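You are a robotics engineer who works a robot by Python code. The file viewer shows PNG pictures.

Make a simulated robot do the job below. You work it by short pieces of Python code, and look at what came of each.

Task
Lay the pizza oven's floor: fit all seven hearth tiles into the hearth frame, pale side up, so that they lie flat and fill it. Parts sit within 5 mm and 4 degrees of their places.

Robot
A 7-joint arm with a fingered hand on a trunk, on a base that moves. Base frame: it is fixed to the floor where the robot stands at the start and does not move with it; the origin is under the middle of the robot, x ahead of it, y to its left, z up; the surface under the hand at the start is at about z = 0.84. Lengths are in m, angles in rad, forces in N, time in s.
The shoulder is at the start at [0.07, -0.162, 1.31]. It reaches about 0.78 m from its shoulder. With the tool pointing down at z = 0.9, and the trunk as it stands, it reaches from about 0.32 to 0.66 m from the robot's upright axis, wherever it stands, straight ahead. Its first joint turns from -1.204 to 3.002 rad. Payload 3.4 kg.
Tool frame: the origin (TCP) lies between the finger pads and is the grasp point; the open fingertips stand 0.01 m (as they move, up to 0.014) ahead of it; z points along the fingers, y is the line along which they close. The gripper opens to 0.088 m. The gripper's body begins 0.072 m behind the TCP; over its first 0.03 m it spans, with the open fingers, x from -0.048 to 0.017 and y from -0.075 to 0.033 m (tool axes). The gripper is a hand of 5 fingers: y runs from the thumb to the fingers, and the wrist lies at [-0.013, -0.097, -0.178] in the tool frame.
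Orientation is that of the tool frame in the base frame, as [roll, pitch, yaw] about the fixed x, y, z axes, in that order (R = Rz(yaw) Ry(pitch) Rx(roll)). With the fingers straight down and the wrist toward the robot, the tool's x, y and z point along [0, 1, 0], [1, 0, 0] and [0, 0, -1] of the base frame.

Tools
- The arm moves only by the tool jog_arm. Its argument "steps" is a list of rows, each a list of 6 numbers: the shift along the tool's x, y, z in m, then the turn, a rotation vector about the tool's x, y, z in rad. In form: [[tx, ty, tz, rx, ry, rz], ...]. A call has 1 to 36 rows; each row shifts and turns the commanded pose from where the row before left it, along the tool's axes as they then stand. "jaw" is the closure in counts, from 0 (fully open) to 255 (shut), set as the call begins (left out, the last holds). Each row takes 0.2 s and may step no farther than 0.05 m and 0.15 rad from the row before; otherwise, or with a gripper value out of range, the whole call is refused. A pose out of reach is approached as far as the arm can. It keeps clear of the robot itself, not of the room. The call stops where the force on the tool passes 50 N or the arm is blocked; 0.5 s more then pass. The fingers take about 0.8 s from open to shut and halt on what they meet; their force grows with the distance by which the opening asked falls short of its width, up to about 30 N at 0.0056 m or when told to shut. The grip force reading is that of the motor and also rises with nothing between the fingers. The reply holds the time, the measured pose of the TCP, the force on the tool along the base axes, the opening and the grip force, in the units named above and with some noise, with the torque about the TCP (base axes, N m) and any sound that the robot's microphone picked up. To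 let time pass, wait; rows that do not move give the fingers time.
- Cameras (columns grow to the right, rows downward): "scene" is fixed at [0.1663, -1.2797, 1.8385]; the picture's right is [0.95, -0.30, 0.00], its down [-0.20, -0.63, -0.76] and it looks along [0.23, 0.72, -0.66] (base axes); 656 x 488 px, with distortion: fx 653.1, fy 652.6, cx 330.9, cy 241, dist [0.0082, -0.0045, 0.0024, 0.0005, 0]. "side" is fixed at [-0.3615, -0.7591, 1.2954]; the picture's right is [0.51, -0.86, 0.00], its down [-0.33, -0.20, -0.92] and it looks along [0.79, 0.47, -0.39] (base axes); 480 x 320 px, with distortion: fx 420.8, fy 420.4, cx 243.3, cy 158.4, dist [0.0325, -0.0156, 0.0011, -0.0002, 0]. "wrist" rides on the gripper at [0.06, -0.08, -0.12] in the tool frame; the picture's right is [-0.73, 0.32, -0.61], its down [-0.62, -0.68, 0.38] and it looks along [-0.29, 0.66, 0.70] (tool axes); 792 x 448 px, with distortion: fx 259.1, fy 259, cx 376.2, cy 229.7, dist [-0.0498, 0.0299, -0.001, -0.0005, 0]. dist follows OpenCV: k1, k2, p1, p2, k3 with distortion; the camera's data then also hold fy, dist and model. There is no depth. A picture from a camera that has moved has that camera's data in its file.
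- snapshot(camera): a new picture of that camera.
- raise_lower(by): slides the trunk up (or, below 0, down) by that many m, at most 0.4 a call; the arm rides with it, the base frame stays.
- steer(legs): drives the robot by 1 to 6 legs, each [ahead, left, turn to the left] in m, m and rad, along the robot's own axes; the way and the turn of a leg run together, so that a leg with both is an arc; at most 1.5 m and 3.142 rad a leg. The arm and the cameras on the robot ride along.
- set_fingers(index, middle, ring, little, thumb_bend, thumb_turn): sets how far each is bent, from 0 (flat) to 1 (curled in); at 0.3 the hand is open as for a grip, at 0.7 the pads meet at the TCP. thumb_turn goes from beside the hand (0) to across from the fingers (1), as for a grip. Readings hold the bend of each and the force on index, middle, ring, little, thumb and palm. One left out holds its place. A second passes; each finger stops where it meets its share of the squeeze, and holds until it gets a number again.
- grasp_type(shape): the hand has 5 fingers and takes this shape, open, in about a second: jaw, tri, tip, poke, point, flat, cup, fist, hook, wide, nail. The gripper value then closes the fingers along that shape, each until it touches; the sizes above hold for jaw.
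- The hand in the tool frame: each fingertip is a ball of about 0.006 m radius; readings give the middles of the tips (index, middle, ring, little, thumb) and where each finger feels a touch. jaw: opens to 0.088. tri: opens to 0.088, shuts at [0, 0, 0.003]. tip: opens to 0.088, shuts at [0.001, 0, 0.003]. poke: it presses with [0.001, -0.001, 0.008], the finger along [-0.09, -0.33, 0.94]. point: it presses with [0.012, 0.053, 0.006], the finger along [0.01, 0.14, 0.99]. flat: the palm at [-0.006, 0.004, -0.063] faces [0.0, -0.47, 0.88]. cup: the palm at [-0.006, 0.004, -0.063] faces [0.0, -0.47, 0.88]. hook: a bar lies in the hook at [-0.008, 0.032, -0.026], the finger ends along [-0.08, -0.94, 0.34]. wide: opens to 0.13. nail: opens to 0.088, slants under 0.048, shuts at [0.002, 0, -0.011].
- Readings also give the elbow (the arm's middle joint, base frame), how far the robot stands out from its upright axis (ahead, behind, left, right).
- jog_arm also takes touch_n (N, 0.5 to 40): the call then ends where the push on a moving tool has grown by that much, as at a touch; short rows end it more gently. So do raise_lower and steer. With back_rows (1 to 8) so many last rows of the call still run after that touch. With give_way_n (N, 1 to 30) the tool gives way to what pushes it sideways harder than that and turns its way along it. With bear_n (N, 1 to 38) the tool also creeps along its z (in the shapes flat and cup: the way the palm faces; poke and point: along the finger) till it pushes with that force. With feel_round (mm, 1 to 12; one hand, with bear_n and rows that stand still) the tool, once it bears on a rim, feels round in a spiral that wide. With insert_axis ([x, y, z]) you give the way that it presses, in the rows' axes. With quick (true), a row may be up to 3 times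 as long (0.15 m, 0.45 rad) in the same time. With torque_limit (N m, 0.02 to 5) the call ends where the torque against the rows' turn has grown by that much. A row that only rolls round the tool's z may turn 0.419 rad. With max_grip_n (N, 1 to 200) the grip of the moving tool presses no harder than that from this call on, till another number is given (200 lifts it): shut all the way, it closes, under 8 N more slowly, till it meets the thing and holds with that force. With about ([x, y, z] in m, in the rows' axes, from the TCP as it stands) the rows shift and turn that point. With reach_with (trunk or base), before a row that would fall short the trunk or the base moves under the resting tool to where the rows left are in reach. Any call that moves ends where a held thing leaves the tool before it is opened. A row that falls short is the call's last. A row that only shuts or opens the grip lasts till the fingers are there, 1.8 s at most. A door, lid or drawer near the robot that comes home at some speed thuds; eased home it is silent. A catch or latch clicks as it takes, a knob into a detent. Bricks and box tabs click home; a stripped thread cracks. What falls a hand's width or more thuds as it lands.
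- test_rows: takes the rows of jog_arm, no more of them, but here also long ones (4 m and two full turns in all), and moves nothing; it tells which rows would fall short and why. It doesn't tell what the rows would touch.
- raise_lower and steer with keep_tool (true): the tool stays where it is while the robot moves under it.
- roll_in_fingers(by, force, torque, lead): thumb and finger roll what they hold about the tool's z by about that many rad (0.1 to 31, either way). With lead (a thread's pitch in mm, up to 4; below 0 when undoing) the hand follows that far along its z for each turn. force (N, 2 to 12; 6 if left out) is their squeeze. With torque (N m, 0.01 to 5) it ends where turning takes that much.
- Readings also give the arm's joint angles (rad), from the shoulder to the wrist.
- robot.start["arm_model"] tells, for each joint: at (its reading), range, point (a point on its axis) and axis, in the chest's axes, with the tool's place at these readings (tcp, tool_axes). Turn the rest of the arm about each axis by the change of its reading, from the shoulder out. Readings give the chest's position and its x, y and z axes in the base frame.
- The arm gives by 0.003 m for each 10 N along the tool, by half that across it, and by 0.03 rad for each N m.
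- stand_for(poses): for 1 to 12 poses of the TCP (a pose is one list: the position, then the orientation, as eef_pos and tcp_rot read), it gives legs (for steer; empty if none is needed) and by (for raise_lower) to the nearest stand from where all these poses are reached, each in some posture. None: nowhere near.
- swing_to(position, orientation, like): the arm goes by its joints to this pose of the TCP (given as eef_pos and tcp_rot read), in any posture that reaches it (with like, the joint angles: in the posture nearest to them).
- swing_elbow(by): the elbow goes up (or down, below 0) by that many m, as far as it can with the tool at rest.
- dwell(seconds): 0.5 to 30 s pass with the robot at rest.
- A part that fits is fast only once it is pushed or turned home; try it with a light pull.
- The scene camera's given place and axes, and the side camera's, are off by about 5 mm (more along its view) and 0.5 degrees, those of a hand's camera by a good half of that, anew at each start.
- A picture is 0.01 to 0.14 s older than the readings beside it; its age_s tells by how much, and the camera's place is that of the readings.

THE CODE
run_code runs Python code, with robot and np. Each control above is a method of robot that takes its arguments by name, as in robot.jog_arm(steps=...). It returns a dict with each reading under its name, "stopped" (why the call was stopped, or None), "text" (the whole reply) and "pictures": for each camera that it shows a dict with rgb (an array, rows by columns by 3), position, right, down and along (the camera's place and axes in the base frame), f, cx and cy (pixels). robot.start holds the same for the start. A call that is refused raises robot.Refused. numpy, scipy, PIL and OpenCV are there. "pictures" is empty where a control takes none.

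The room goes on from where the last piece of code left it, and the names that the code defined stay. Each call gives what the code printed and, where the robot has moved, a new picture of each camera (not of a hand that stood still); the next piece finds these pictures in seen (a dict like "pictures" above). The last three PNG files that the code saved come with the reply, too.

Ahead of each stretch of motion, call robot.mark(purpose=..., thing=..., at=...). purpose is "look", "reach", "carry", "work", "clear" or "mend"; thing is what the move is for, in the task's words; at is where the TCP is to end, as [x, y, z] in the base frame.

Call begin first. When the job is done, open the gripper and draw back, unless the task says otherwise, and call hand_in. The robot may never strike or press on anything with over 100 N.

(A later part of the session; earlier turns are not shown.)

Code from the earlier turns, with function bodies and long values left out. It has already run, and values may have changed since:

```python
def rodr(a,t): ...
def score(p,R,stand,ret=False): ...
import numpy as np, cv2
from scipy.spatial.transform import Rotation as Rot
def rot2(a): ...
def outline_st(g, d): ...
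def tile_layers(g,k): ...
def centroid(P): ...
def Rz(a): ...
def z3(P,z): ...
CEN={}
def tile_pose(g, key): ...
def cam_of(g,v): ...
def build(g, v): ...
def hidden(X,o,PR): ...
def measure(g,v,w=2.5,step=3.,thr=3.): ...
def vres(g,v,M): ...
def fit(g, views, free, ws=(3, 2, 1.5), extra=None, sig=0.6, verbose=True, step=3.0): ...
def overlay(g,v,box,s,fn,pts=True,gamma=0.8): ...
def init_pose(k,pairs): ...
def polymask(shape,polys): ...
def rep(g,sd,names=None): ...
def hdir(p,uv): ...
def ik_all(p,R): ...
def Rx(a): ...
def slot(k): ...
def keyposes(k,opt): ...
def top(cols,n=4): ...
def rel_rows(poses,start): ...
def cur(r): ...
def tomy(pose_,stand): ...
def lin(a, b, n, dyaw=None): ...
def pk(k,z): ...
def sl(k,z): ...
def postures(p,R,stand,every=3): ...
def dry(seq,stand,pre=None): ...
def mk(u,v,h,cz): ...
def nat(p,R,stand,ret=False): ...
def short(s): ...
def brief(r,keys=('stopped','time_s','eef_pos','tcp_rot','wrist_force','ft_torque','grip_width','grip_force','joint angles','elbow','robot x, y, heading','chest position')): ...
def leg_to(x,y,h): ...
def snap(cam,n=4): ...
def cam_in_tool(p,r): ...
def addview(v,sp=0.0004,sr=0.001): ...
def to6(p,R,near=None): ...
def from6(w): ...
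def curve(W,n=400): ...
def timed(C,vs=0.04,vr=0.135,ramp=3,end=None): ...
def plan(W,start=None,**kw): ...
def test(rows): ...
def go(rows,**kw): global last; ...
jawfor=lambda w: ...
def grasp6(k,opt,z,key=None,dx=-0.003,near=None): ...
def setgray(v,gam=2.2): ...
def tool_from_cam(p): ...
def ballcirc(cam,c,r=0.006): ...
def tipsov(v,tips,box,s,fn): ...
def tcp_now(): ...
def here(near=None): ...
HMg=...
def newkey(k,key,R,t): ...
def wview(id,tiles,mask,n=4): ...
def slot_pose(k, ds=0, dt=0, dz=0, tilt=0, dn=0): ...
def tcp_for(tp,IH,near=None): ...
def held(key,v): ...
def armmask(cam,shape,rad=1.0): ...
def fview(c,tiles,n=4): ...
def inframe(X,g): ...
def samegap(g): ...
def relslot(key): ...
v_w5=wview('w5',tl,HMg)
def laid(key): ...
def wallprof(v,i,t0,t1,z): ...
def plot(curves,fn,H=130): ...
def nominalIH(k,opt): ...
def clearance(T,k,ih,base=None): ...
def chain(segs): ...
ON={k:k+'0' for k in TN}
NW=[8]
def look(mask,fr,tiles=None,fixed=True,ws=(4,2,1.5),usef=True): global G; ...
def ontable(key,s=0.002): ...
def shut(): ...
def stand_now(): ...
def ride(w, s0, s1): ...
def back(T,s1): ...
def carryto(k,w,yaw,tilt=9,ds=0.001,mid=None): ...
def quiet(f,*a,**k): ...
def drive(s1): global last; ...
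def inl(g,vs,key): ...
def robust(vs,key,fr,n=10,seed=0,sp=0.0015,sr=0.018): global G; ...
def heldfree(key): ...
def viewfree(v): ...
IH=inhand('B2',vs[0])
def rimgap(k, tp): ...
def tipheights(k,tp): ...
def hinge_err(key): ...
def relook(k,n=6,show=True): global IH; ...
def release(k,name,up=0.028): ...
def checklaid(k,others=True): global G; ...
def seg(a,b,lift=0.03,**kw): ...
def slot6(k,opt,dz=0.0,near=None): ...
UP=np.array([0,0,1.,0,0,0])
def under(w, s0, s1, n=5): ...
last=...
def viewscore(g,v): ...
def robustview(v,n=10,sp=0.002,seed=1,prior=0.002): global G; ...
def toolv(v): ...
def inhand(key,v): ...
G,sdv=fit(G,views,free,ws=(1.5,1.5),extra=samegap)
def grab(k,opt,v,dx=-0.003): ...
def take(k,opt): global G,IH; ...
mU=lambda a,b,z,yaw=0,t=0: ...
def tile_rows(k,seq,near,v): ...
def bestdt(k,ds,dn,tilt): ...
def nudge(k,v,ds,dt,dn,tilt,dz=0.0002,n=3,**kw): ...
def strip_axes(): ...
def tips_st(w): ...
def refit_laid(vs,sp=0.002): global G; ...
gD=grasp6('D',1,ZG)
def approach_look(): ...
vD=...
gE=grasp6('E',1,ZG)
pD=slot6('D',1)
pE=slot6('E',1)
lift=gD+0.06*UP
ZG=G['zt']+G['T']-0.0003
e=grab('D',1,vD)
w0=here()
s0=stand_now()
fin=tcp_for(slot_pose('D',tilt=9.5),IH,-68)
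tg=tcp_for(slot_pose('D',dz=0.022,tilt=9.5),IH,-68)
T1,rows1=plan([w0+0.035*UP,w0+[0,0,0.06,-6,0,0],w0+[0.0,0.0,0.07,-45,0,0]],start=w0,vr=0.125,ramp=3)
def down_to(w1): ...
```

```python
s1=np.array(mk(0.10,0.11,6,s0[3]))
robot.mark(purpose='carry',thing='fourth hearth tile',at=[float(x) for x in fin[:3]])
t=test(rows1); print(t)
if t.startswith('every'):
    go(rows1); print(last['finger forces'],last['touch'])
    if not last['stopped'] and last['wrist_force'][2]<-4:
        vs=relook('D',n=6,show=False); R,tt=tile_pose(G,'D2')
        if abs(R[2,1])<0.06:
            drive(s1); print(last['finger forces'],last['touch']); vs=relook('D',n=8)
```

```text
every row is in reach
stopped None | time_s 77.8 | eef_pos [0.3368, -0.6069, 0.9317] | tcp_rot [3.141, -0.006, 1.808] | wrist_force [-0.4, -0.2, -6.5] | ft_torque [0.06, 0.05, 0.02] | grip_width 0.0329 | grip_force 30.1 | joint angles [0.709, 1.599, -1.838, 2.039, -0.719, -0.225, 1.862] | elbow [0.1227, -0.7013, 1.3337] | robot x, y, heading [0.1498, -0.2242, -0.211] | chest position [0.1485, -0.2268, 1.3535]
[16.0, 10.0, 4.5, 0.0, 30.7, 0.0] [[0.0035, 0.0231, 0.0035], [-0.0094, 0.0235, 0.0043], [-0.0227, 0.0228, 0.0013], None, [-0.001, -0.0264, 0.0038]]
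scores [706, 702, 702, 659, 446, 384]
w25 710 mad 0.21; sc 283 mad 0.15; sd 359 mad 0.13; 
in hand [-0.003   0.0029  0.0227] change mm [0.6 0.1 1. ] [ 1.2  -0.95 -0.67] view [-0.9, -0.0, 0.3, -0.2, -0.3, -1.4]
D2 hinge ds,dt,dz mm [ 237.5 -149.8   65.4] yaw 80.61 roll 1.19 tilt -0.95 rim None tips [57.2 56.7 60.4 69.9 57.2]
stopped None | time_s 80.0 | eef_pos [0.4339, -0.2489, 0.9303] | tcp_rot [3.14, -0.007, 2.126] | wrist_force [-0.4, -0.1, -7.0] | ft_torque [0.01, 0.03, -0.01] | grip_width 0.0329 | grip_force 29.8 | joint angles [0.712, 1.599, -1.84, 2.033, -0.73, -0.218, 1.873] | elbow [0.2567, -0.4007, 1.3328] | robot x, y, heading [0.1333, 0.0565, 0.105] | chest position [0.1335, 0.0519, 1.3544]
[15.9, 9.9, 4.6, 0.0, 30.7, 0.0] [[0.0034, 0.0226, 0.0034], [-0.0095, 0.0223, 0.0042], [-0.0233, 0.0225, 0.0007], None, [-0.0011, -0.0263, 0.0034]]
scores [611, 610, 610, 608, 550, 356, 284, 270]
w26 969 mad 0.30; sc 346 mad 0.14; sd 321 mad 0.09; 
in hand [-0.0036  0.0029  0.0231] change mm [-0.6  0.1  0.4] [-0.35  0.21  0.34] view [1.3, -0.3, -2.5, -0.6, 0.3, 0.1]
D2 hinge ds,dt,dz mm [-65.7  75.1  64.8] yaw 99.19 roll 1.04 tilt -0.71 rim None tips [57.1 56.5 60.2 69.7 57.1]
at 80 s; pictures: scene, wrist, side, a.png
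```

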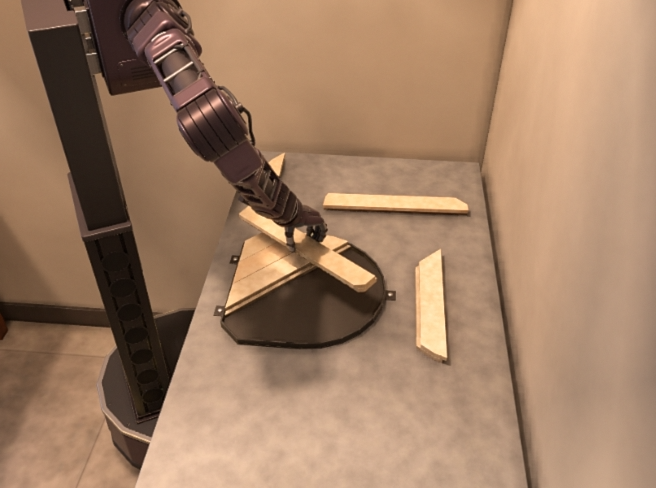

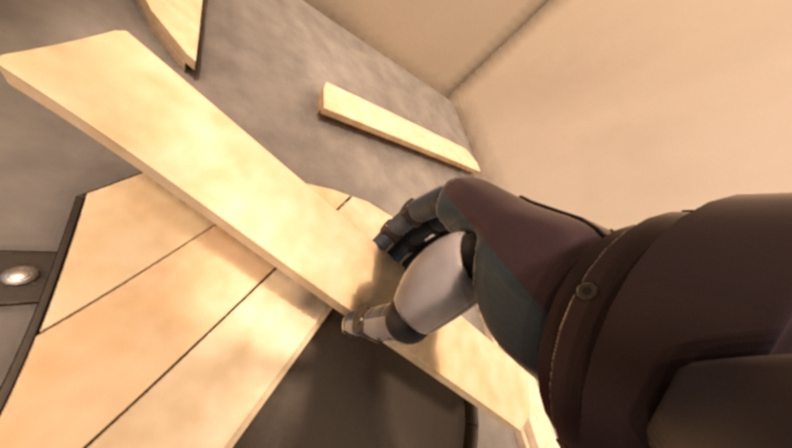

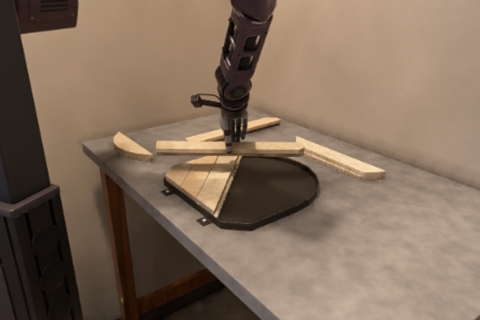

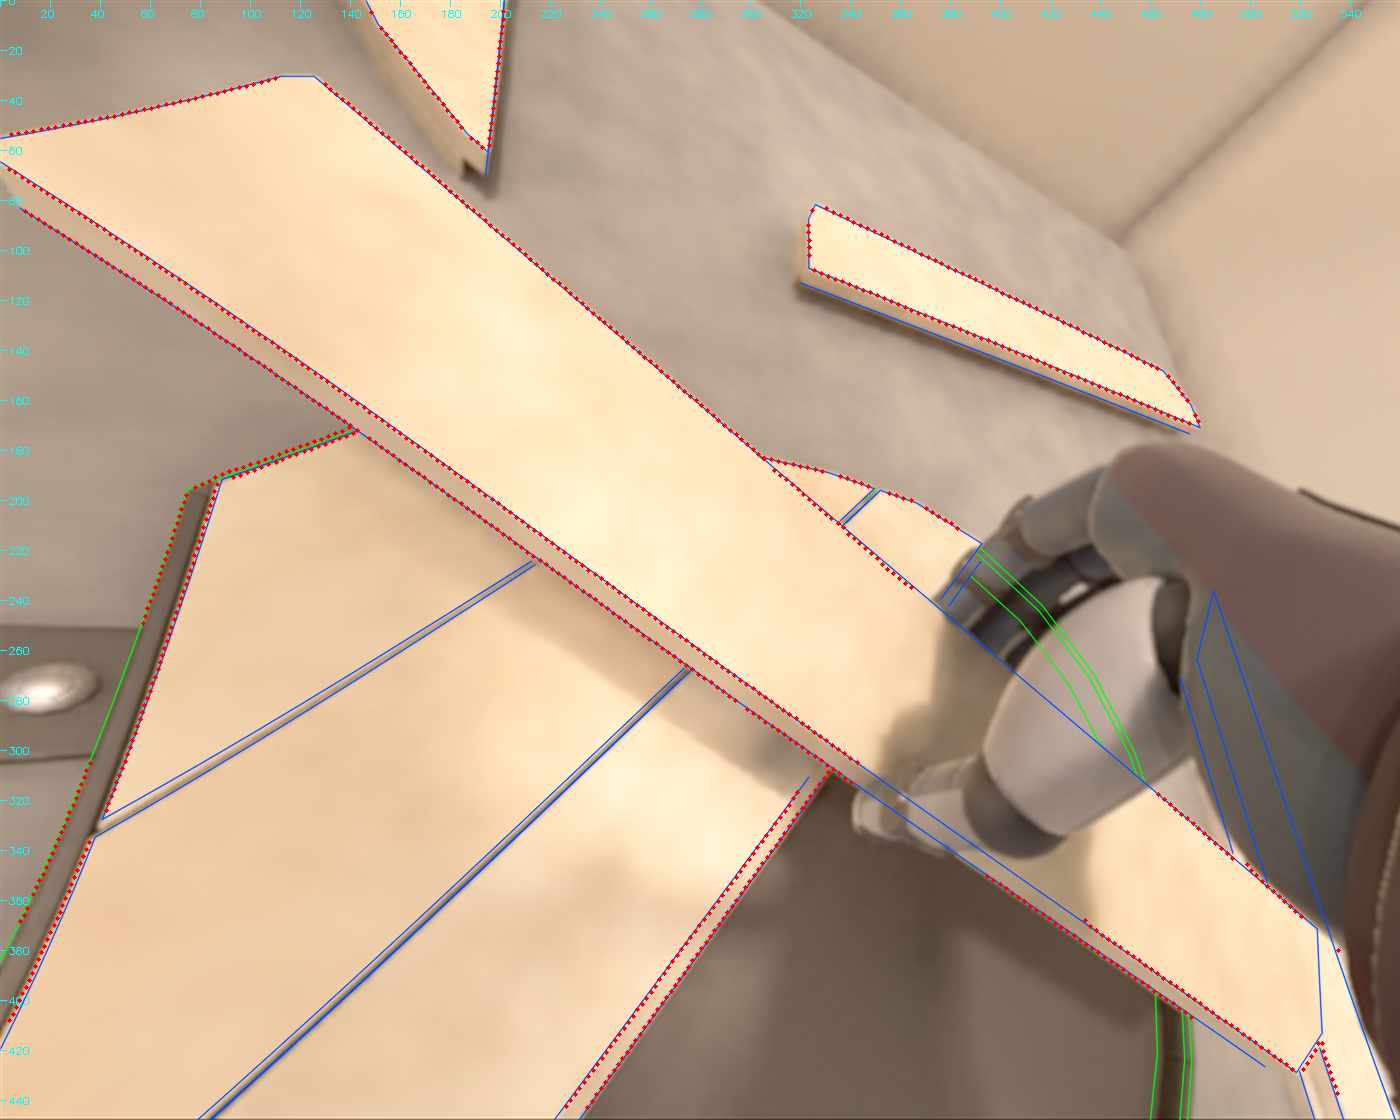

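```python
tg=tcp_for(slot_pose('D',ds=-0.0005,dz=0.022,tilt=9.0),IH,-68); fin=tcp_for(slot_pose('D',tilt=9.0),IH,-68)
w1=to6(*toolv(vs[0])); T2,rows=down_to(w1)
T2=np.array([w+(here()-w1) for w in T2]); t=chain([T2,[fin],seg(pD+0.02*UP,gE+0.03*UP,0.02)[0],[gE],seg(gE+0.02*UP,pE+0.02*UP,0.03)[0],[pE]]); print(t); t=test(rows); print(t,clearance(T2,'D',IH)[:,2].round(3))
if t.startswith('every'):
    go(rows); print(last['finger forces'],last['touch']); vs=relook('D',n=10)
    overlay(G,vs[1],(200,190,400,350),6,'b.png'); overlay(G,vs[2],(140,120,330,240),7,'c.png')
```

```text
segment ends at rows [9, 10, 21, 22, 33, 34]
every row is in reach
every row is in reach [0.903 0.903 0.903 0.903 0.902 0.901 0.9   0.899 0.898 0.896 0.894 0.891 0.888 0.884 0.879 0.873 0.868 0.864]
stopped None | time_s 83.9 | eef_pos [0.4098, -0.2959, 0.8929] | tcp_rot [-2.973, 0.011, 0.395] | wrist_force [0.2, -0.4, -6.5] | ft_torque [-0.01, 0.04, 0.05] | grip_width 0.0329 | grip_force 29.9 | joint angles [0.62, 1.398, -1.73, 2.082, 0.33, -1.18, 2.562] | elbow [0.2942, -0.3858, 1.2859] | robot x, y, heading [0.1333, 0.0567, 0.105] | chest position [0.1345, 0.0561, 1.3551]
[16.3, 10.8, 5.6, 0.0, 28.5, 0.0] [[0.006, 0.0229, 0.0028], [-0.0079, 0.0239, 0.004], [-0.0244, 0.0239, 0.0055], None, [0.0016, -0.0262, 0.0023]]
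scores [204, 190, 185, 184, 163, 155, 154, 137, 116, 116]
w27 557 mad 0.62; sc 316 mad 0.12; sd 222 mad 0.08; 
in hand [0.0008 0.0021 0.0245] change mm [ 4.4 -0.8  1.4] [5.43 0.48 0.61] view [0.4, -0.4, 0.1, 1.7, -0.6, -0.4]
D2 hinge ds,dt,dz mm [-4.7  6.2 20.6] yaw -0.42 roll 5.52 tilt 9.57 rim {14: np.float64(3.0)} tips [13.3 13.6 18.9 28.6 24. ]
at 84 s; pictures: scene, wrist, side, a.png, b.png, c.png
```

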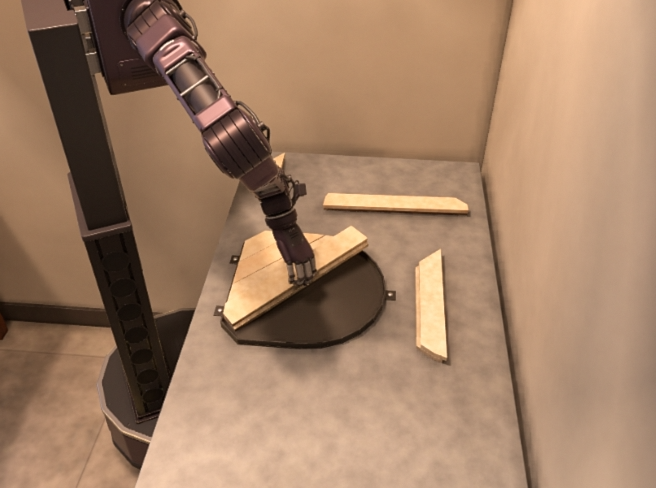

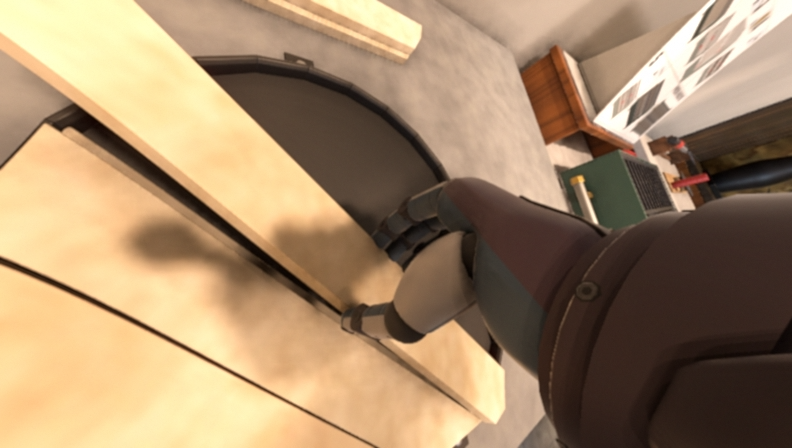

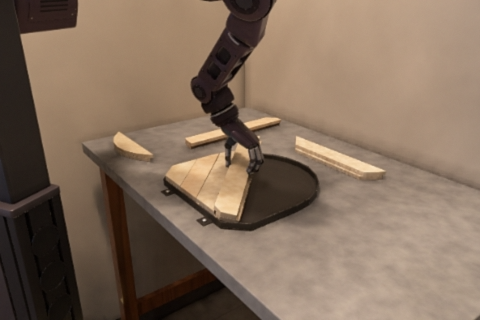

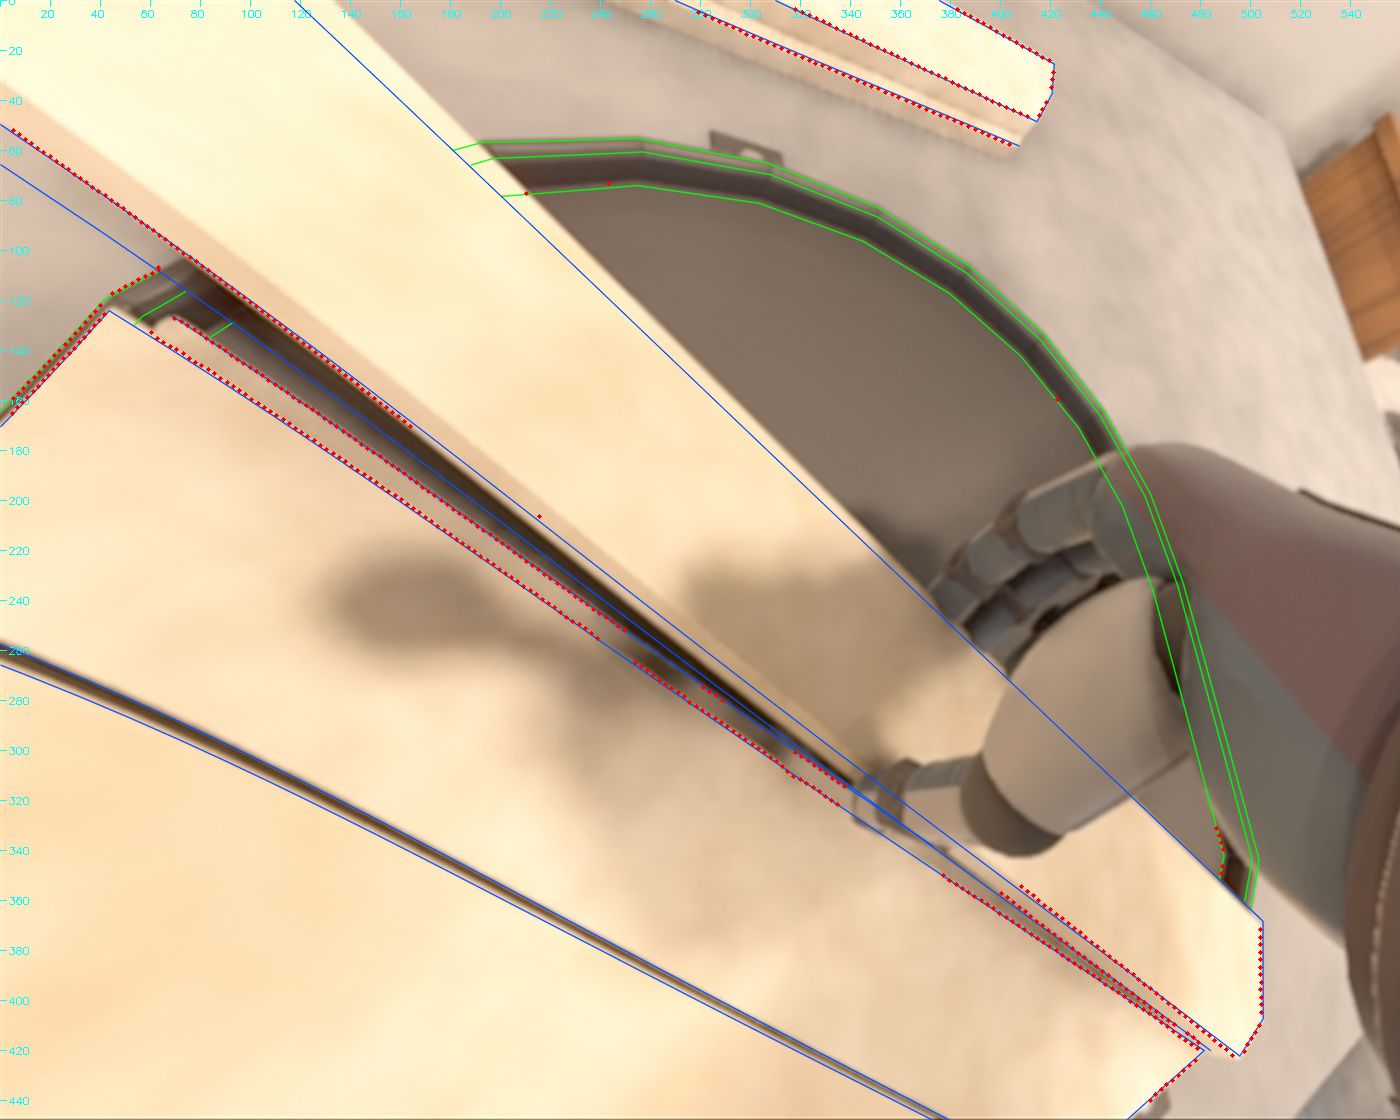

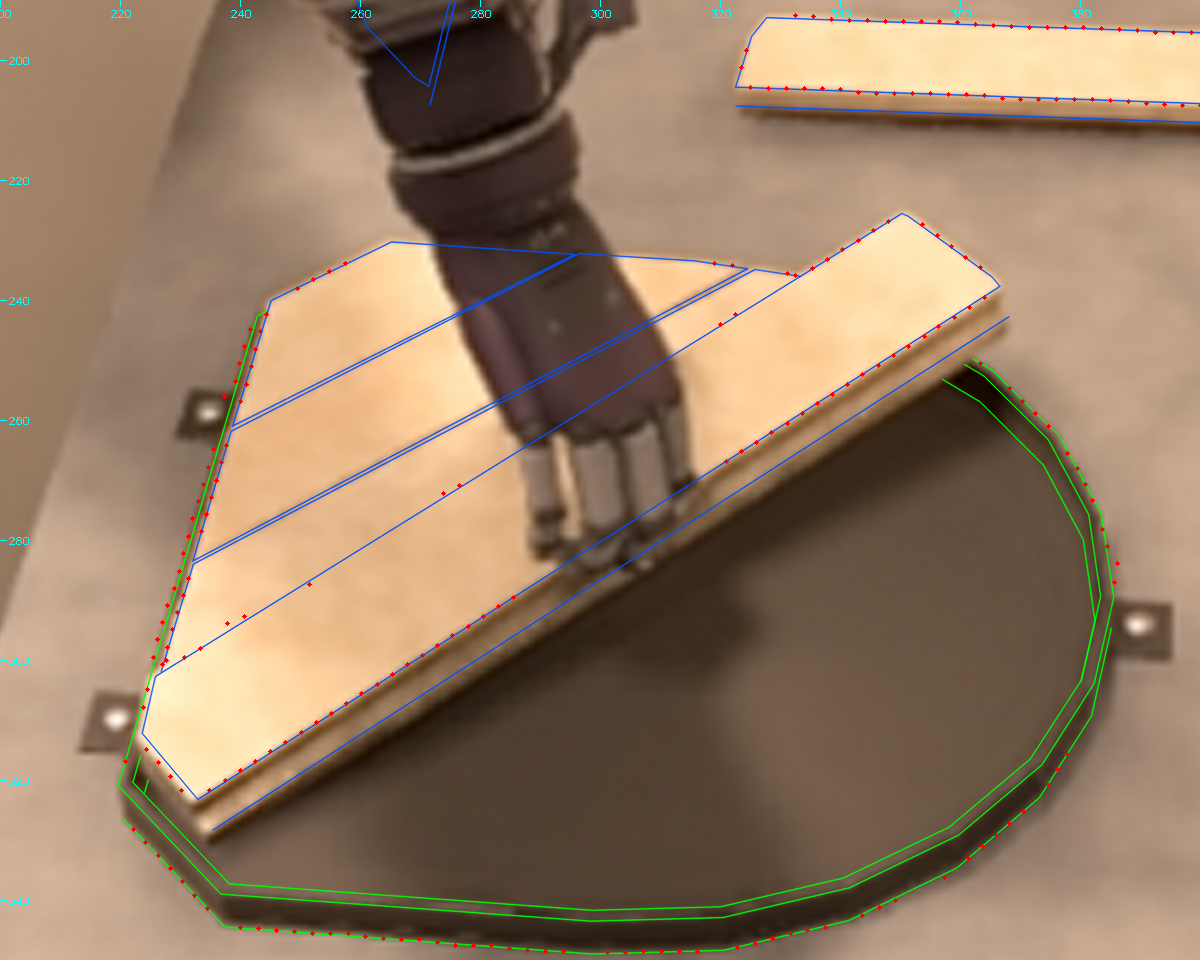

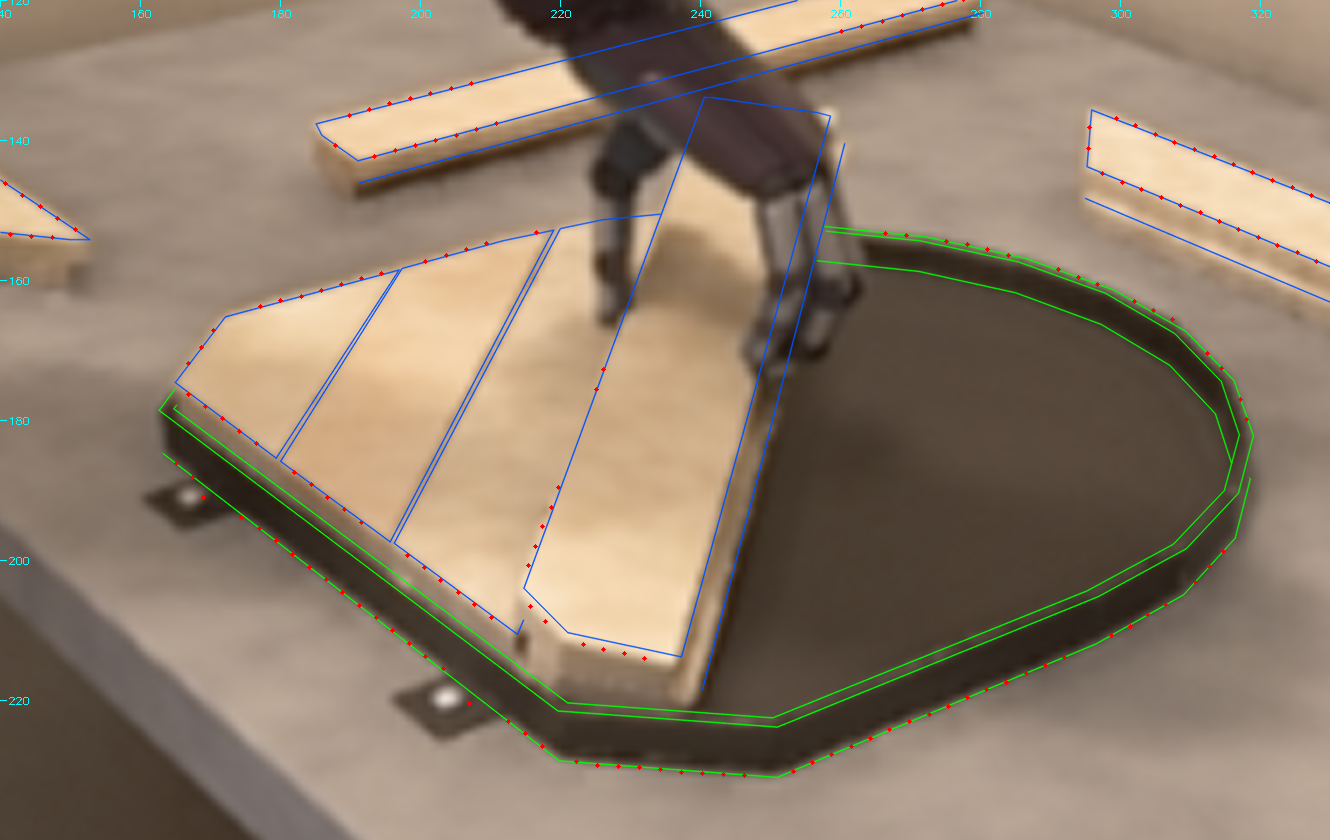

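```python
key='D2'
fr={key+'x':(G[key+'x'],.004),key+'y':(G[key+'y'],.004),key+'z':(G[key+'z'],.003),key+'n':(G[key+'n'],.03),key+'rx':(G[key+'rx']+0.02,.05),key+'ry':(G[key+'ry'],.03)}
fr.update({'%s_%d'%(vs[0]['id'],i):(0,0.0009 if i<3 else 0.0012) for i in range(6)})
s_=robust(vs,key,fr,n=24,seed=3,sp=0.002,sr=0.02); IH=inhand(key,vs[0]); print(IH[1].round(4),np.degrees(Rot.from_matrix(nominalIH('D',1)[0].T@IH[0]).as_rotvec()).round(2)); hinge_err(key)
def corners_st(k,tp):
    R,t=tp; (Pt,It),(Pb,Ib)=tile_layers(G,k); n,tt,o=strip_axes(); out={}
    for nm,P,z in(('over',Pt,G['hl']),('bot',Pb,G['T']-0.020)):
        X=z3(P-CEN[k],z)@R.T+t; out[nm]=(np.c_[(X-o)@n,(X-o)@tt,X[:,2]-(G['zt']+G['hf']+G['T']-0.020)]*1000).round(1)
    return out
c=corners_st('D',tile_pose(G,key)); print(c['over']); print(c['bot']); print('C face',(G['bC']-0.0011)*1000,'lip',(G['bC']-0.0011+G['lap'])*1000)
overlay(G,vs[0],(0,0,560,448),2.5,'a.png',gamma=0.6); overlay(G,vs[1],(200,190,400,350),6,'b.png'); overlay(G,vs[2],(190,170,270,240),15,'c.png',pts=False)
print(last['text'])
```

```text
scores [468, 468, 468, 468, 468, 468, 461, 300, 297, 296, 266, 266, 213, 212, 193, 191, 184, 184, 184, 179, 175, 136, 135, 125]
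w27 755 mad 0.26; sc 317 mad 0.12; sd 224 mad 0.08; 
[-0.0007  0.0035  0.0229] [ 7.06 -0.75 -0.35]
D2 hinge ds,dt,dz mm [-3.1  4.4 22.2] yaw -1.15 roll 6.36 tilt 9.12 rim {14: np.float64(1.8)} tips [13.3 13.6 19.  28.7 24.1]
[[   7.5  160.6   53.1]
 [   2.4  161.2   54. ]
 [ -38.4  155.9   59.9]
 [ -40.9  154.9   60.2]
 [ -47.5 -176.7   23.2]
 [ -31.9 -192.7   18.9]
 [   0.4 -192.8   13.7]]
[[  13.2  160.7   41.8]
 [   0.8  162.4   44. ]
 [ -35.1  157.7   49.2]
 [ -41.9 -183.    11.2]
 [ -33.5 -191.6    8.9]
 [   6.2 -191.7    2.5]]
C face -46.544292645224196 lip -39.106067309232714
time_s: 83.9
eef_pos: [0.4098, -0.2959, 0.8929]
tcp_rot: [-2.973, 0.011, 0.395]
wrist_force: [0.2, -0.4, -6.5]
ft_torque: [-0.01, 0.04, 0.05]
grip_width: 0.0329
grip_force: 29.9
shape: jaw
bend: [0.51, 0.5, 0.54, 0.58, 0.55, 1.0]
finger forces: [16.3, 10.8, 5.6, 0.0, 28.5, 0.0]
fingertips: [[0.0059, 0.0272, 0.0041], [-0.0082, 0.027, 0.004], [-0.0231, 0.0236, -0.0007], [-0.0364, 0.0212, -0.01], [0.0012, -0.0301, 0.0032]]
touch: [[0.006, 0.0229, 0.0028], [-0.0079, 0.0239, 0.004], [-0.0244, 0.0239, 0.0055], -, [0.0016, -0.0262, 0.0023]]
joint angles: [0.62, 1.398, -1.73, 2.082, 0.33, -1.18, 2.562]
elbow: [0.2942, -0.3858, 1.2859]
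joints allow a turn about the tool's z of: [0.873, -1.222]
trunk travel left (down, up): [-0.84, 0.1]
robot x, y, heading: [0.1333, 0.0567, 0.105]
stands out: [0.295, 0.261, 0.261, 0.53]
chest position: [0.1345, 0.0561, 1.3551]
chest axes: [[0.9946, 0.1039, -0.0003], [-0.1039, 0.9946, 0.0031], [0.0006, -0.003, 1.0]]
at 84 s; pictures: a.png, b.png, c.png
```

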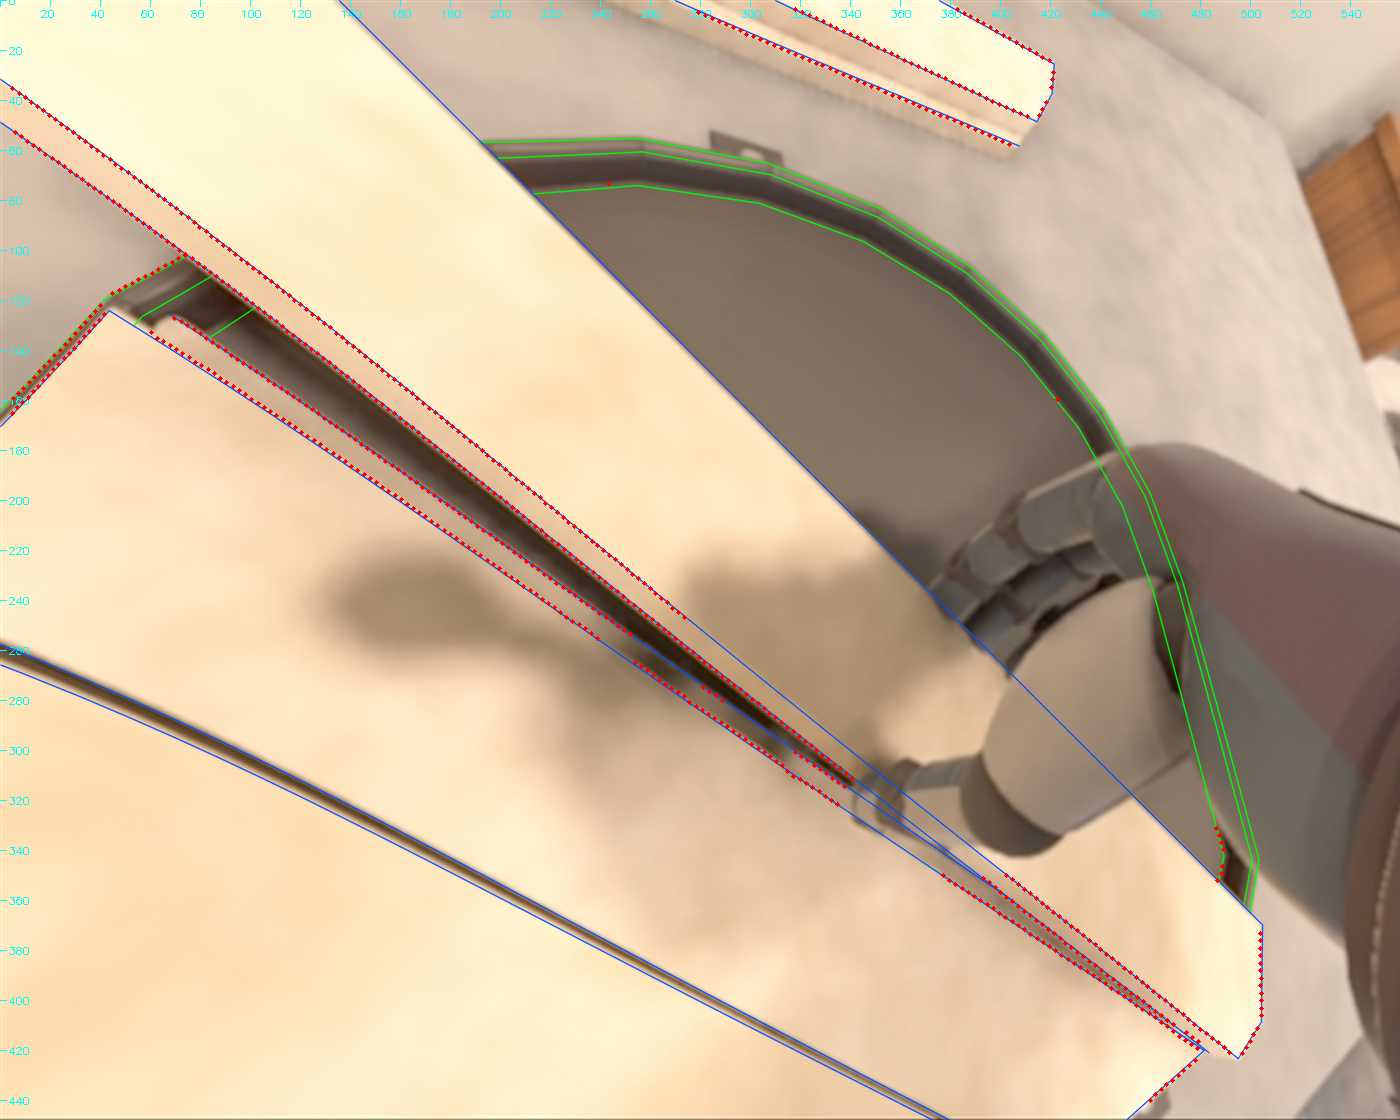

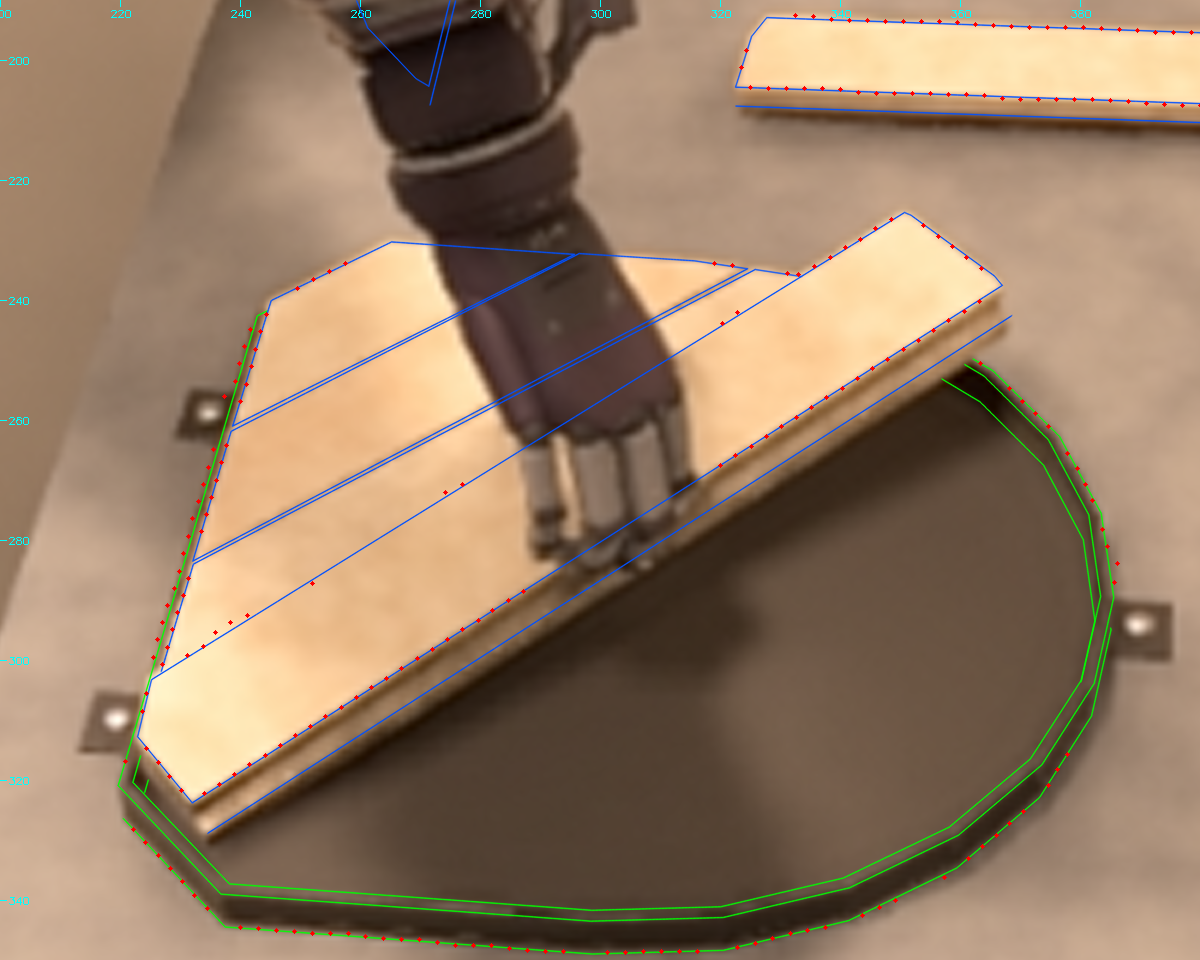

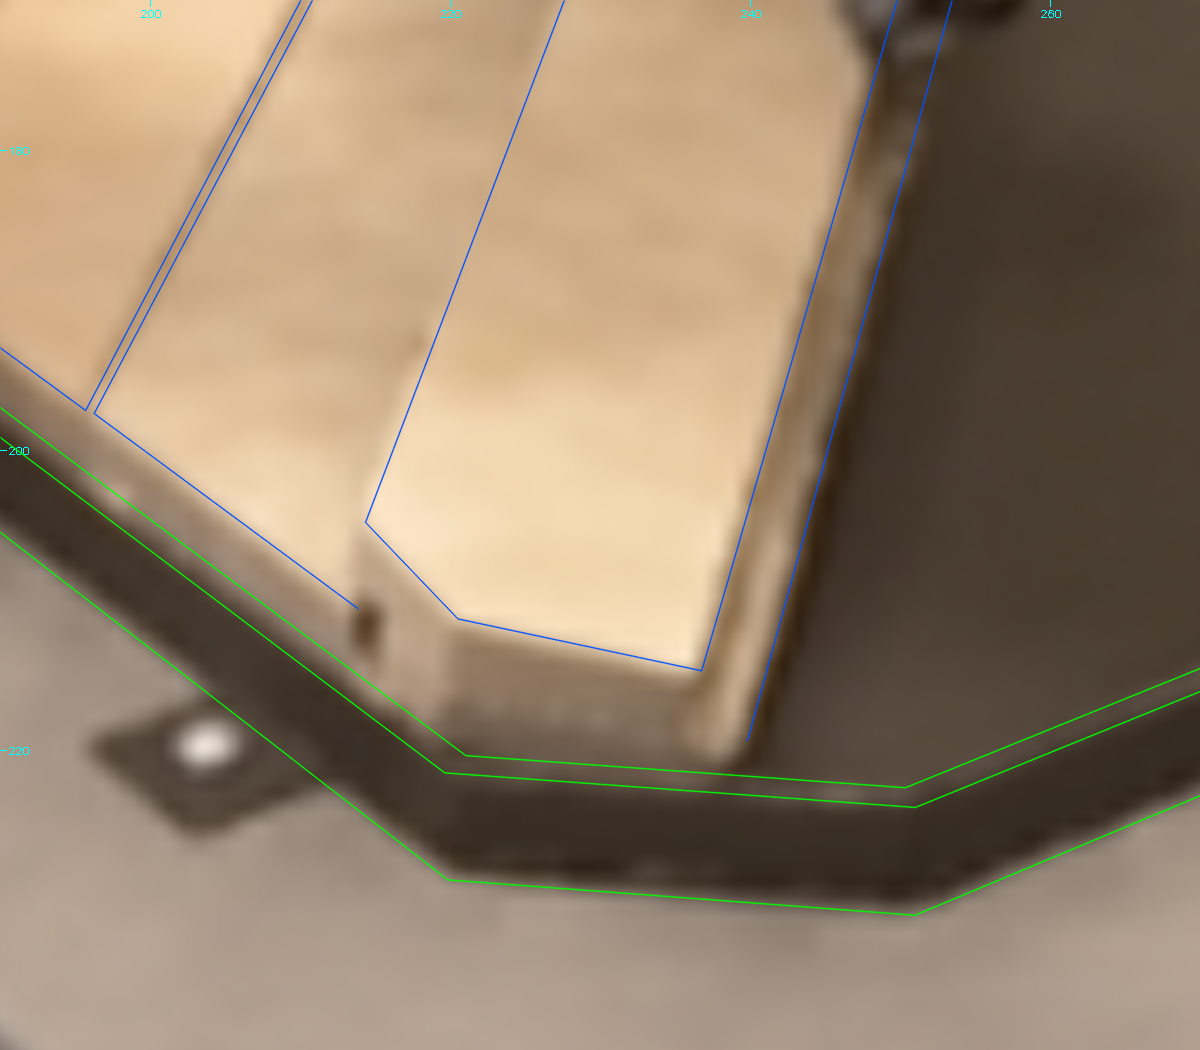

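```python
def rolled(k,roll,**kw):
    R,t=slot_pose(k,**kw); Pb=tile_layers(G,k)[1][0]-CEN[k]; i=np.argmax(Pb[:,0]-Pb[:,1]*np.sign(roll+1e-9)); c=R@np.r_[Pb[i],G['T']-0.02]+t
    Rr=rodr(strip_axes()[0],np.radians(roll)); return Rr@R,c+Rr@(t-c)
a=to6(*toolv(vs[0]))
tps=[rolled('D',6.1,ds=-0.0005,dt=0.0008,dz=0.0005,tilt=9.2,dn=0.2)]+[rolled('D',r,ds=-0.0005,dt=0.0003,dz=0.0,tilt=9.2,dn=0.2) for r in(5.2,4.2,3.3,2.6)]
Ts=[tcp_for(tp,IH,-68) for tp in tps]; Ts=[a+(Ts[0]-a)*0.35,a+(Ts[0]-a)*0.7]+Ts; print(np.round(np.array(Ts)-a,4)); print(corners_st('D',tps[-1])['bot'])
rows=rel_rows([from6(w) for w in Ts],from6(a)); t=test(rows+rel_rows([from6(tcp_for(slot_pose('D',tilt=9.2,dz=-0.003),IH,-68))],from6(Ts[-1]))); print(t)
def relook(k,n=8,show=True,srx=0.05):
    global IH
    key=k+'2'; ON[k]=key; fr=heldfree(key); fr[key+'rx']=(G[key+'rx'],srx); id='w%d'%NW[0]; NW[0]+=1; tiles=list(ON.values())
    v=wview(id,tiles,HMg); v['close']=True; v['use']=v_w5['use']; vs=[v,fview('sc',tiles),fview('sd',tiles)]; fr.update({k_:(0,0.0009 if int(k_[-1])<3 else 0.0012) for k_ in viewfree(v)})
    s_=robust(vs,key,fr,n=n); old=IH; IH=inhand(key,v)
    print('in hand',IH[1].round(4),'change mm',((IH[1]-old[1])*1000).round(1),np.degrees(Rot.from_matrix(old[0].T@IH[0]).as_rotvec()).round(2),'view',[round(G['%s_%d'%(id,i)]*1000,1) for i in range(6)])
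    hinge_err(key)
    if show: overlay(G,v,(0,0,560,448),2.5,'a.png',gamma=0.6)
    return vs
if t.startswith('every'):
    go(rows,touch_n=8); print(last['finger forces'],last['touch']); vs=relook('D',n=20); c=corners_st('D',tile_pose(G,'D2')); print(c['over']); print(c['bot'])
```

```text
[[-0.0012 -0.0015 -0.001   0.4642  0.0019 -0.091 ]
 [-0.0025 -0.0029 -0.002   0.9285  0.0037 -0.1819]
 [-0.0036 -0.0042 -0.0028  1.3264  0.0053 -0.2599]
 [-0.0034 -0.0041 -0.0061  1.249   0.0299 -1.164 ]
 [-0.0027 -0.0039 -0.0092  1.1629  0.0553 -2.1686]
 [-0.0022 -0.0036 -0.012   1.0854  0.0765 -3.0728]
 [-0.0018 -0.0035 -0.0142  1.0251  0.0918 -3.7761]]
[[  11.6  157.6   16.1]
 [  -0.8  159.2   18.2]
 [ -36.6  154.    23.7]
 [ -35.4 -188.5    8.2]
 [ -26.8 -197.1    6.4]
 [  12.9 -196.6   -0. ]]
every row is in reach
stopped None | time_s 85.7 | eef_pos [0.4091, -0.2992, 0.8789] | tcp_rot [-2.972, 0.073, 0.422] | wrist_force [-0.4, -0.3, -7.2] | ft_torque [-0.04, 0.06, 0.01] | grip_width 0.0329 | grip_force 30.1 | joint angles [0.714, 1.358, -1.831, 2.03, 0.382, -1.182, 2.508] | elbow [0.3029, -0.3837, 1.2772] | robot x, y, heading [0.1333, 0.0567, 0.105] | chest position [0.1343, 0.0555, 1.3506]
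[16.2, 10.7, 6.2, 0.1, 28.6, 0.1] [[0.0062, 0.0241, 0.0033], [-0.008, 0.0245, 0.0046], [-0.0239, 0.0242, 0.0041], None, [0.0, -0.0262, 0.0028]]
scores [473, 473, 473, 473, 473, 473, 473, 473, 473, 327, 204, 204, 203, 201, 201, 201, 201, 200, 196, 156]
w28 780 mad 0.23; sc 319 mad 0.12; sd 226 mad 0.08; 
in hand [-0.0006  0.0033  0.0228] change mm [ 0.2 -0.2 -0.1] [-0.05  0.1  -0.11] view [1.0, -0.7, 1.2, 1.3, -0.2, -1.4]
D2 hinge ds,dt,dz mm [-0.4  1.   9. ] yaw 0.40 roll 2.61 tilt 9.15 rim {14: np.float64(3.5), 15: np.float64(2.3)} tips [-0.5  0.7  5.8 17.5 10.5]
[[   5.4  158.8   28.3]
 [   0.3  159.4   29.2]
 [ -40.4  153.4   35.5]
 [ -42.9  152.3   35.8]
 [ -40.5 -181.1   20.7]
 [ -24.5 -196.9   17.4]
 [   7.8 -196.4   12.2]]
[[  11.1  158.4   17. ]
 [  -1.4  159.8   19.1]
 [ -37.2  154.5   24.7]
 [ -34.8 -187.9    9.1]
 [ -26.1 -196.5    7.3]
 [  13.5 -195.9    0.9]]
at 86 s; pictures: scene, wrist, side, a.png
```

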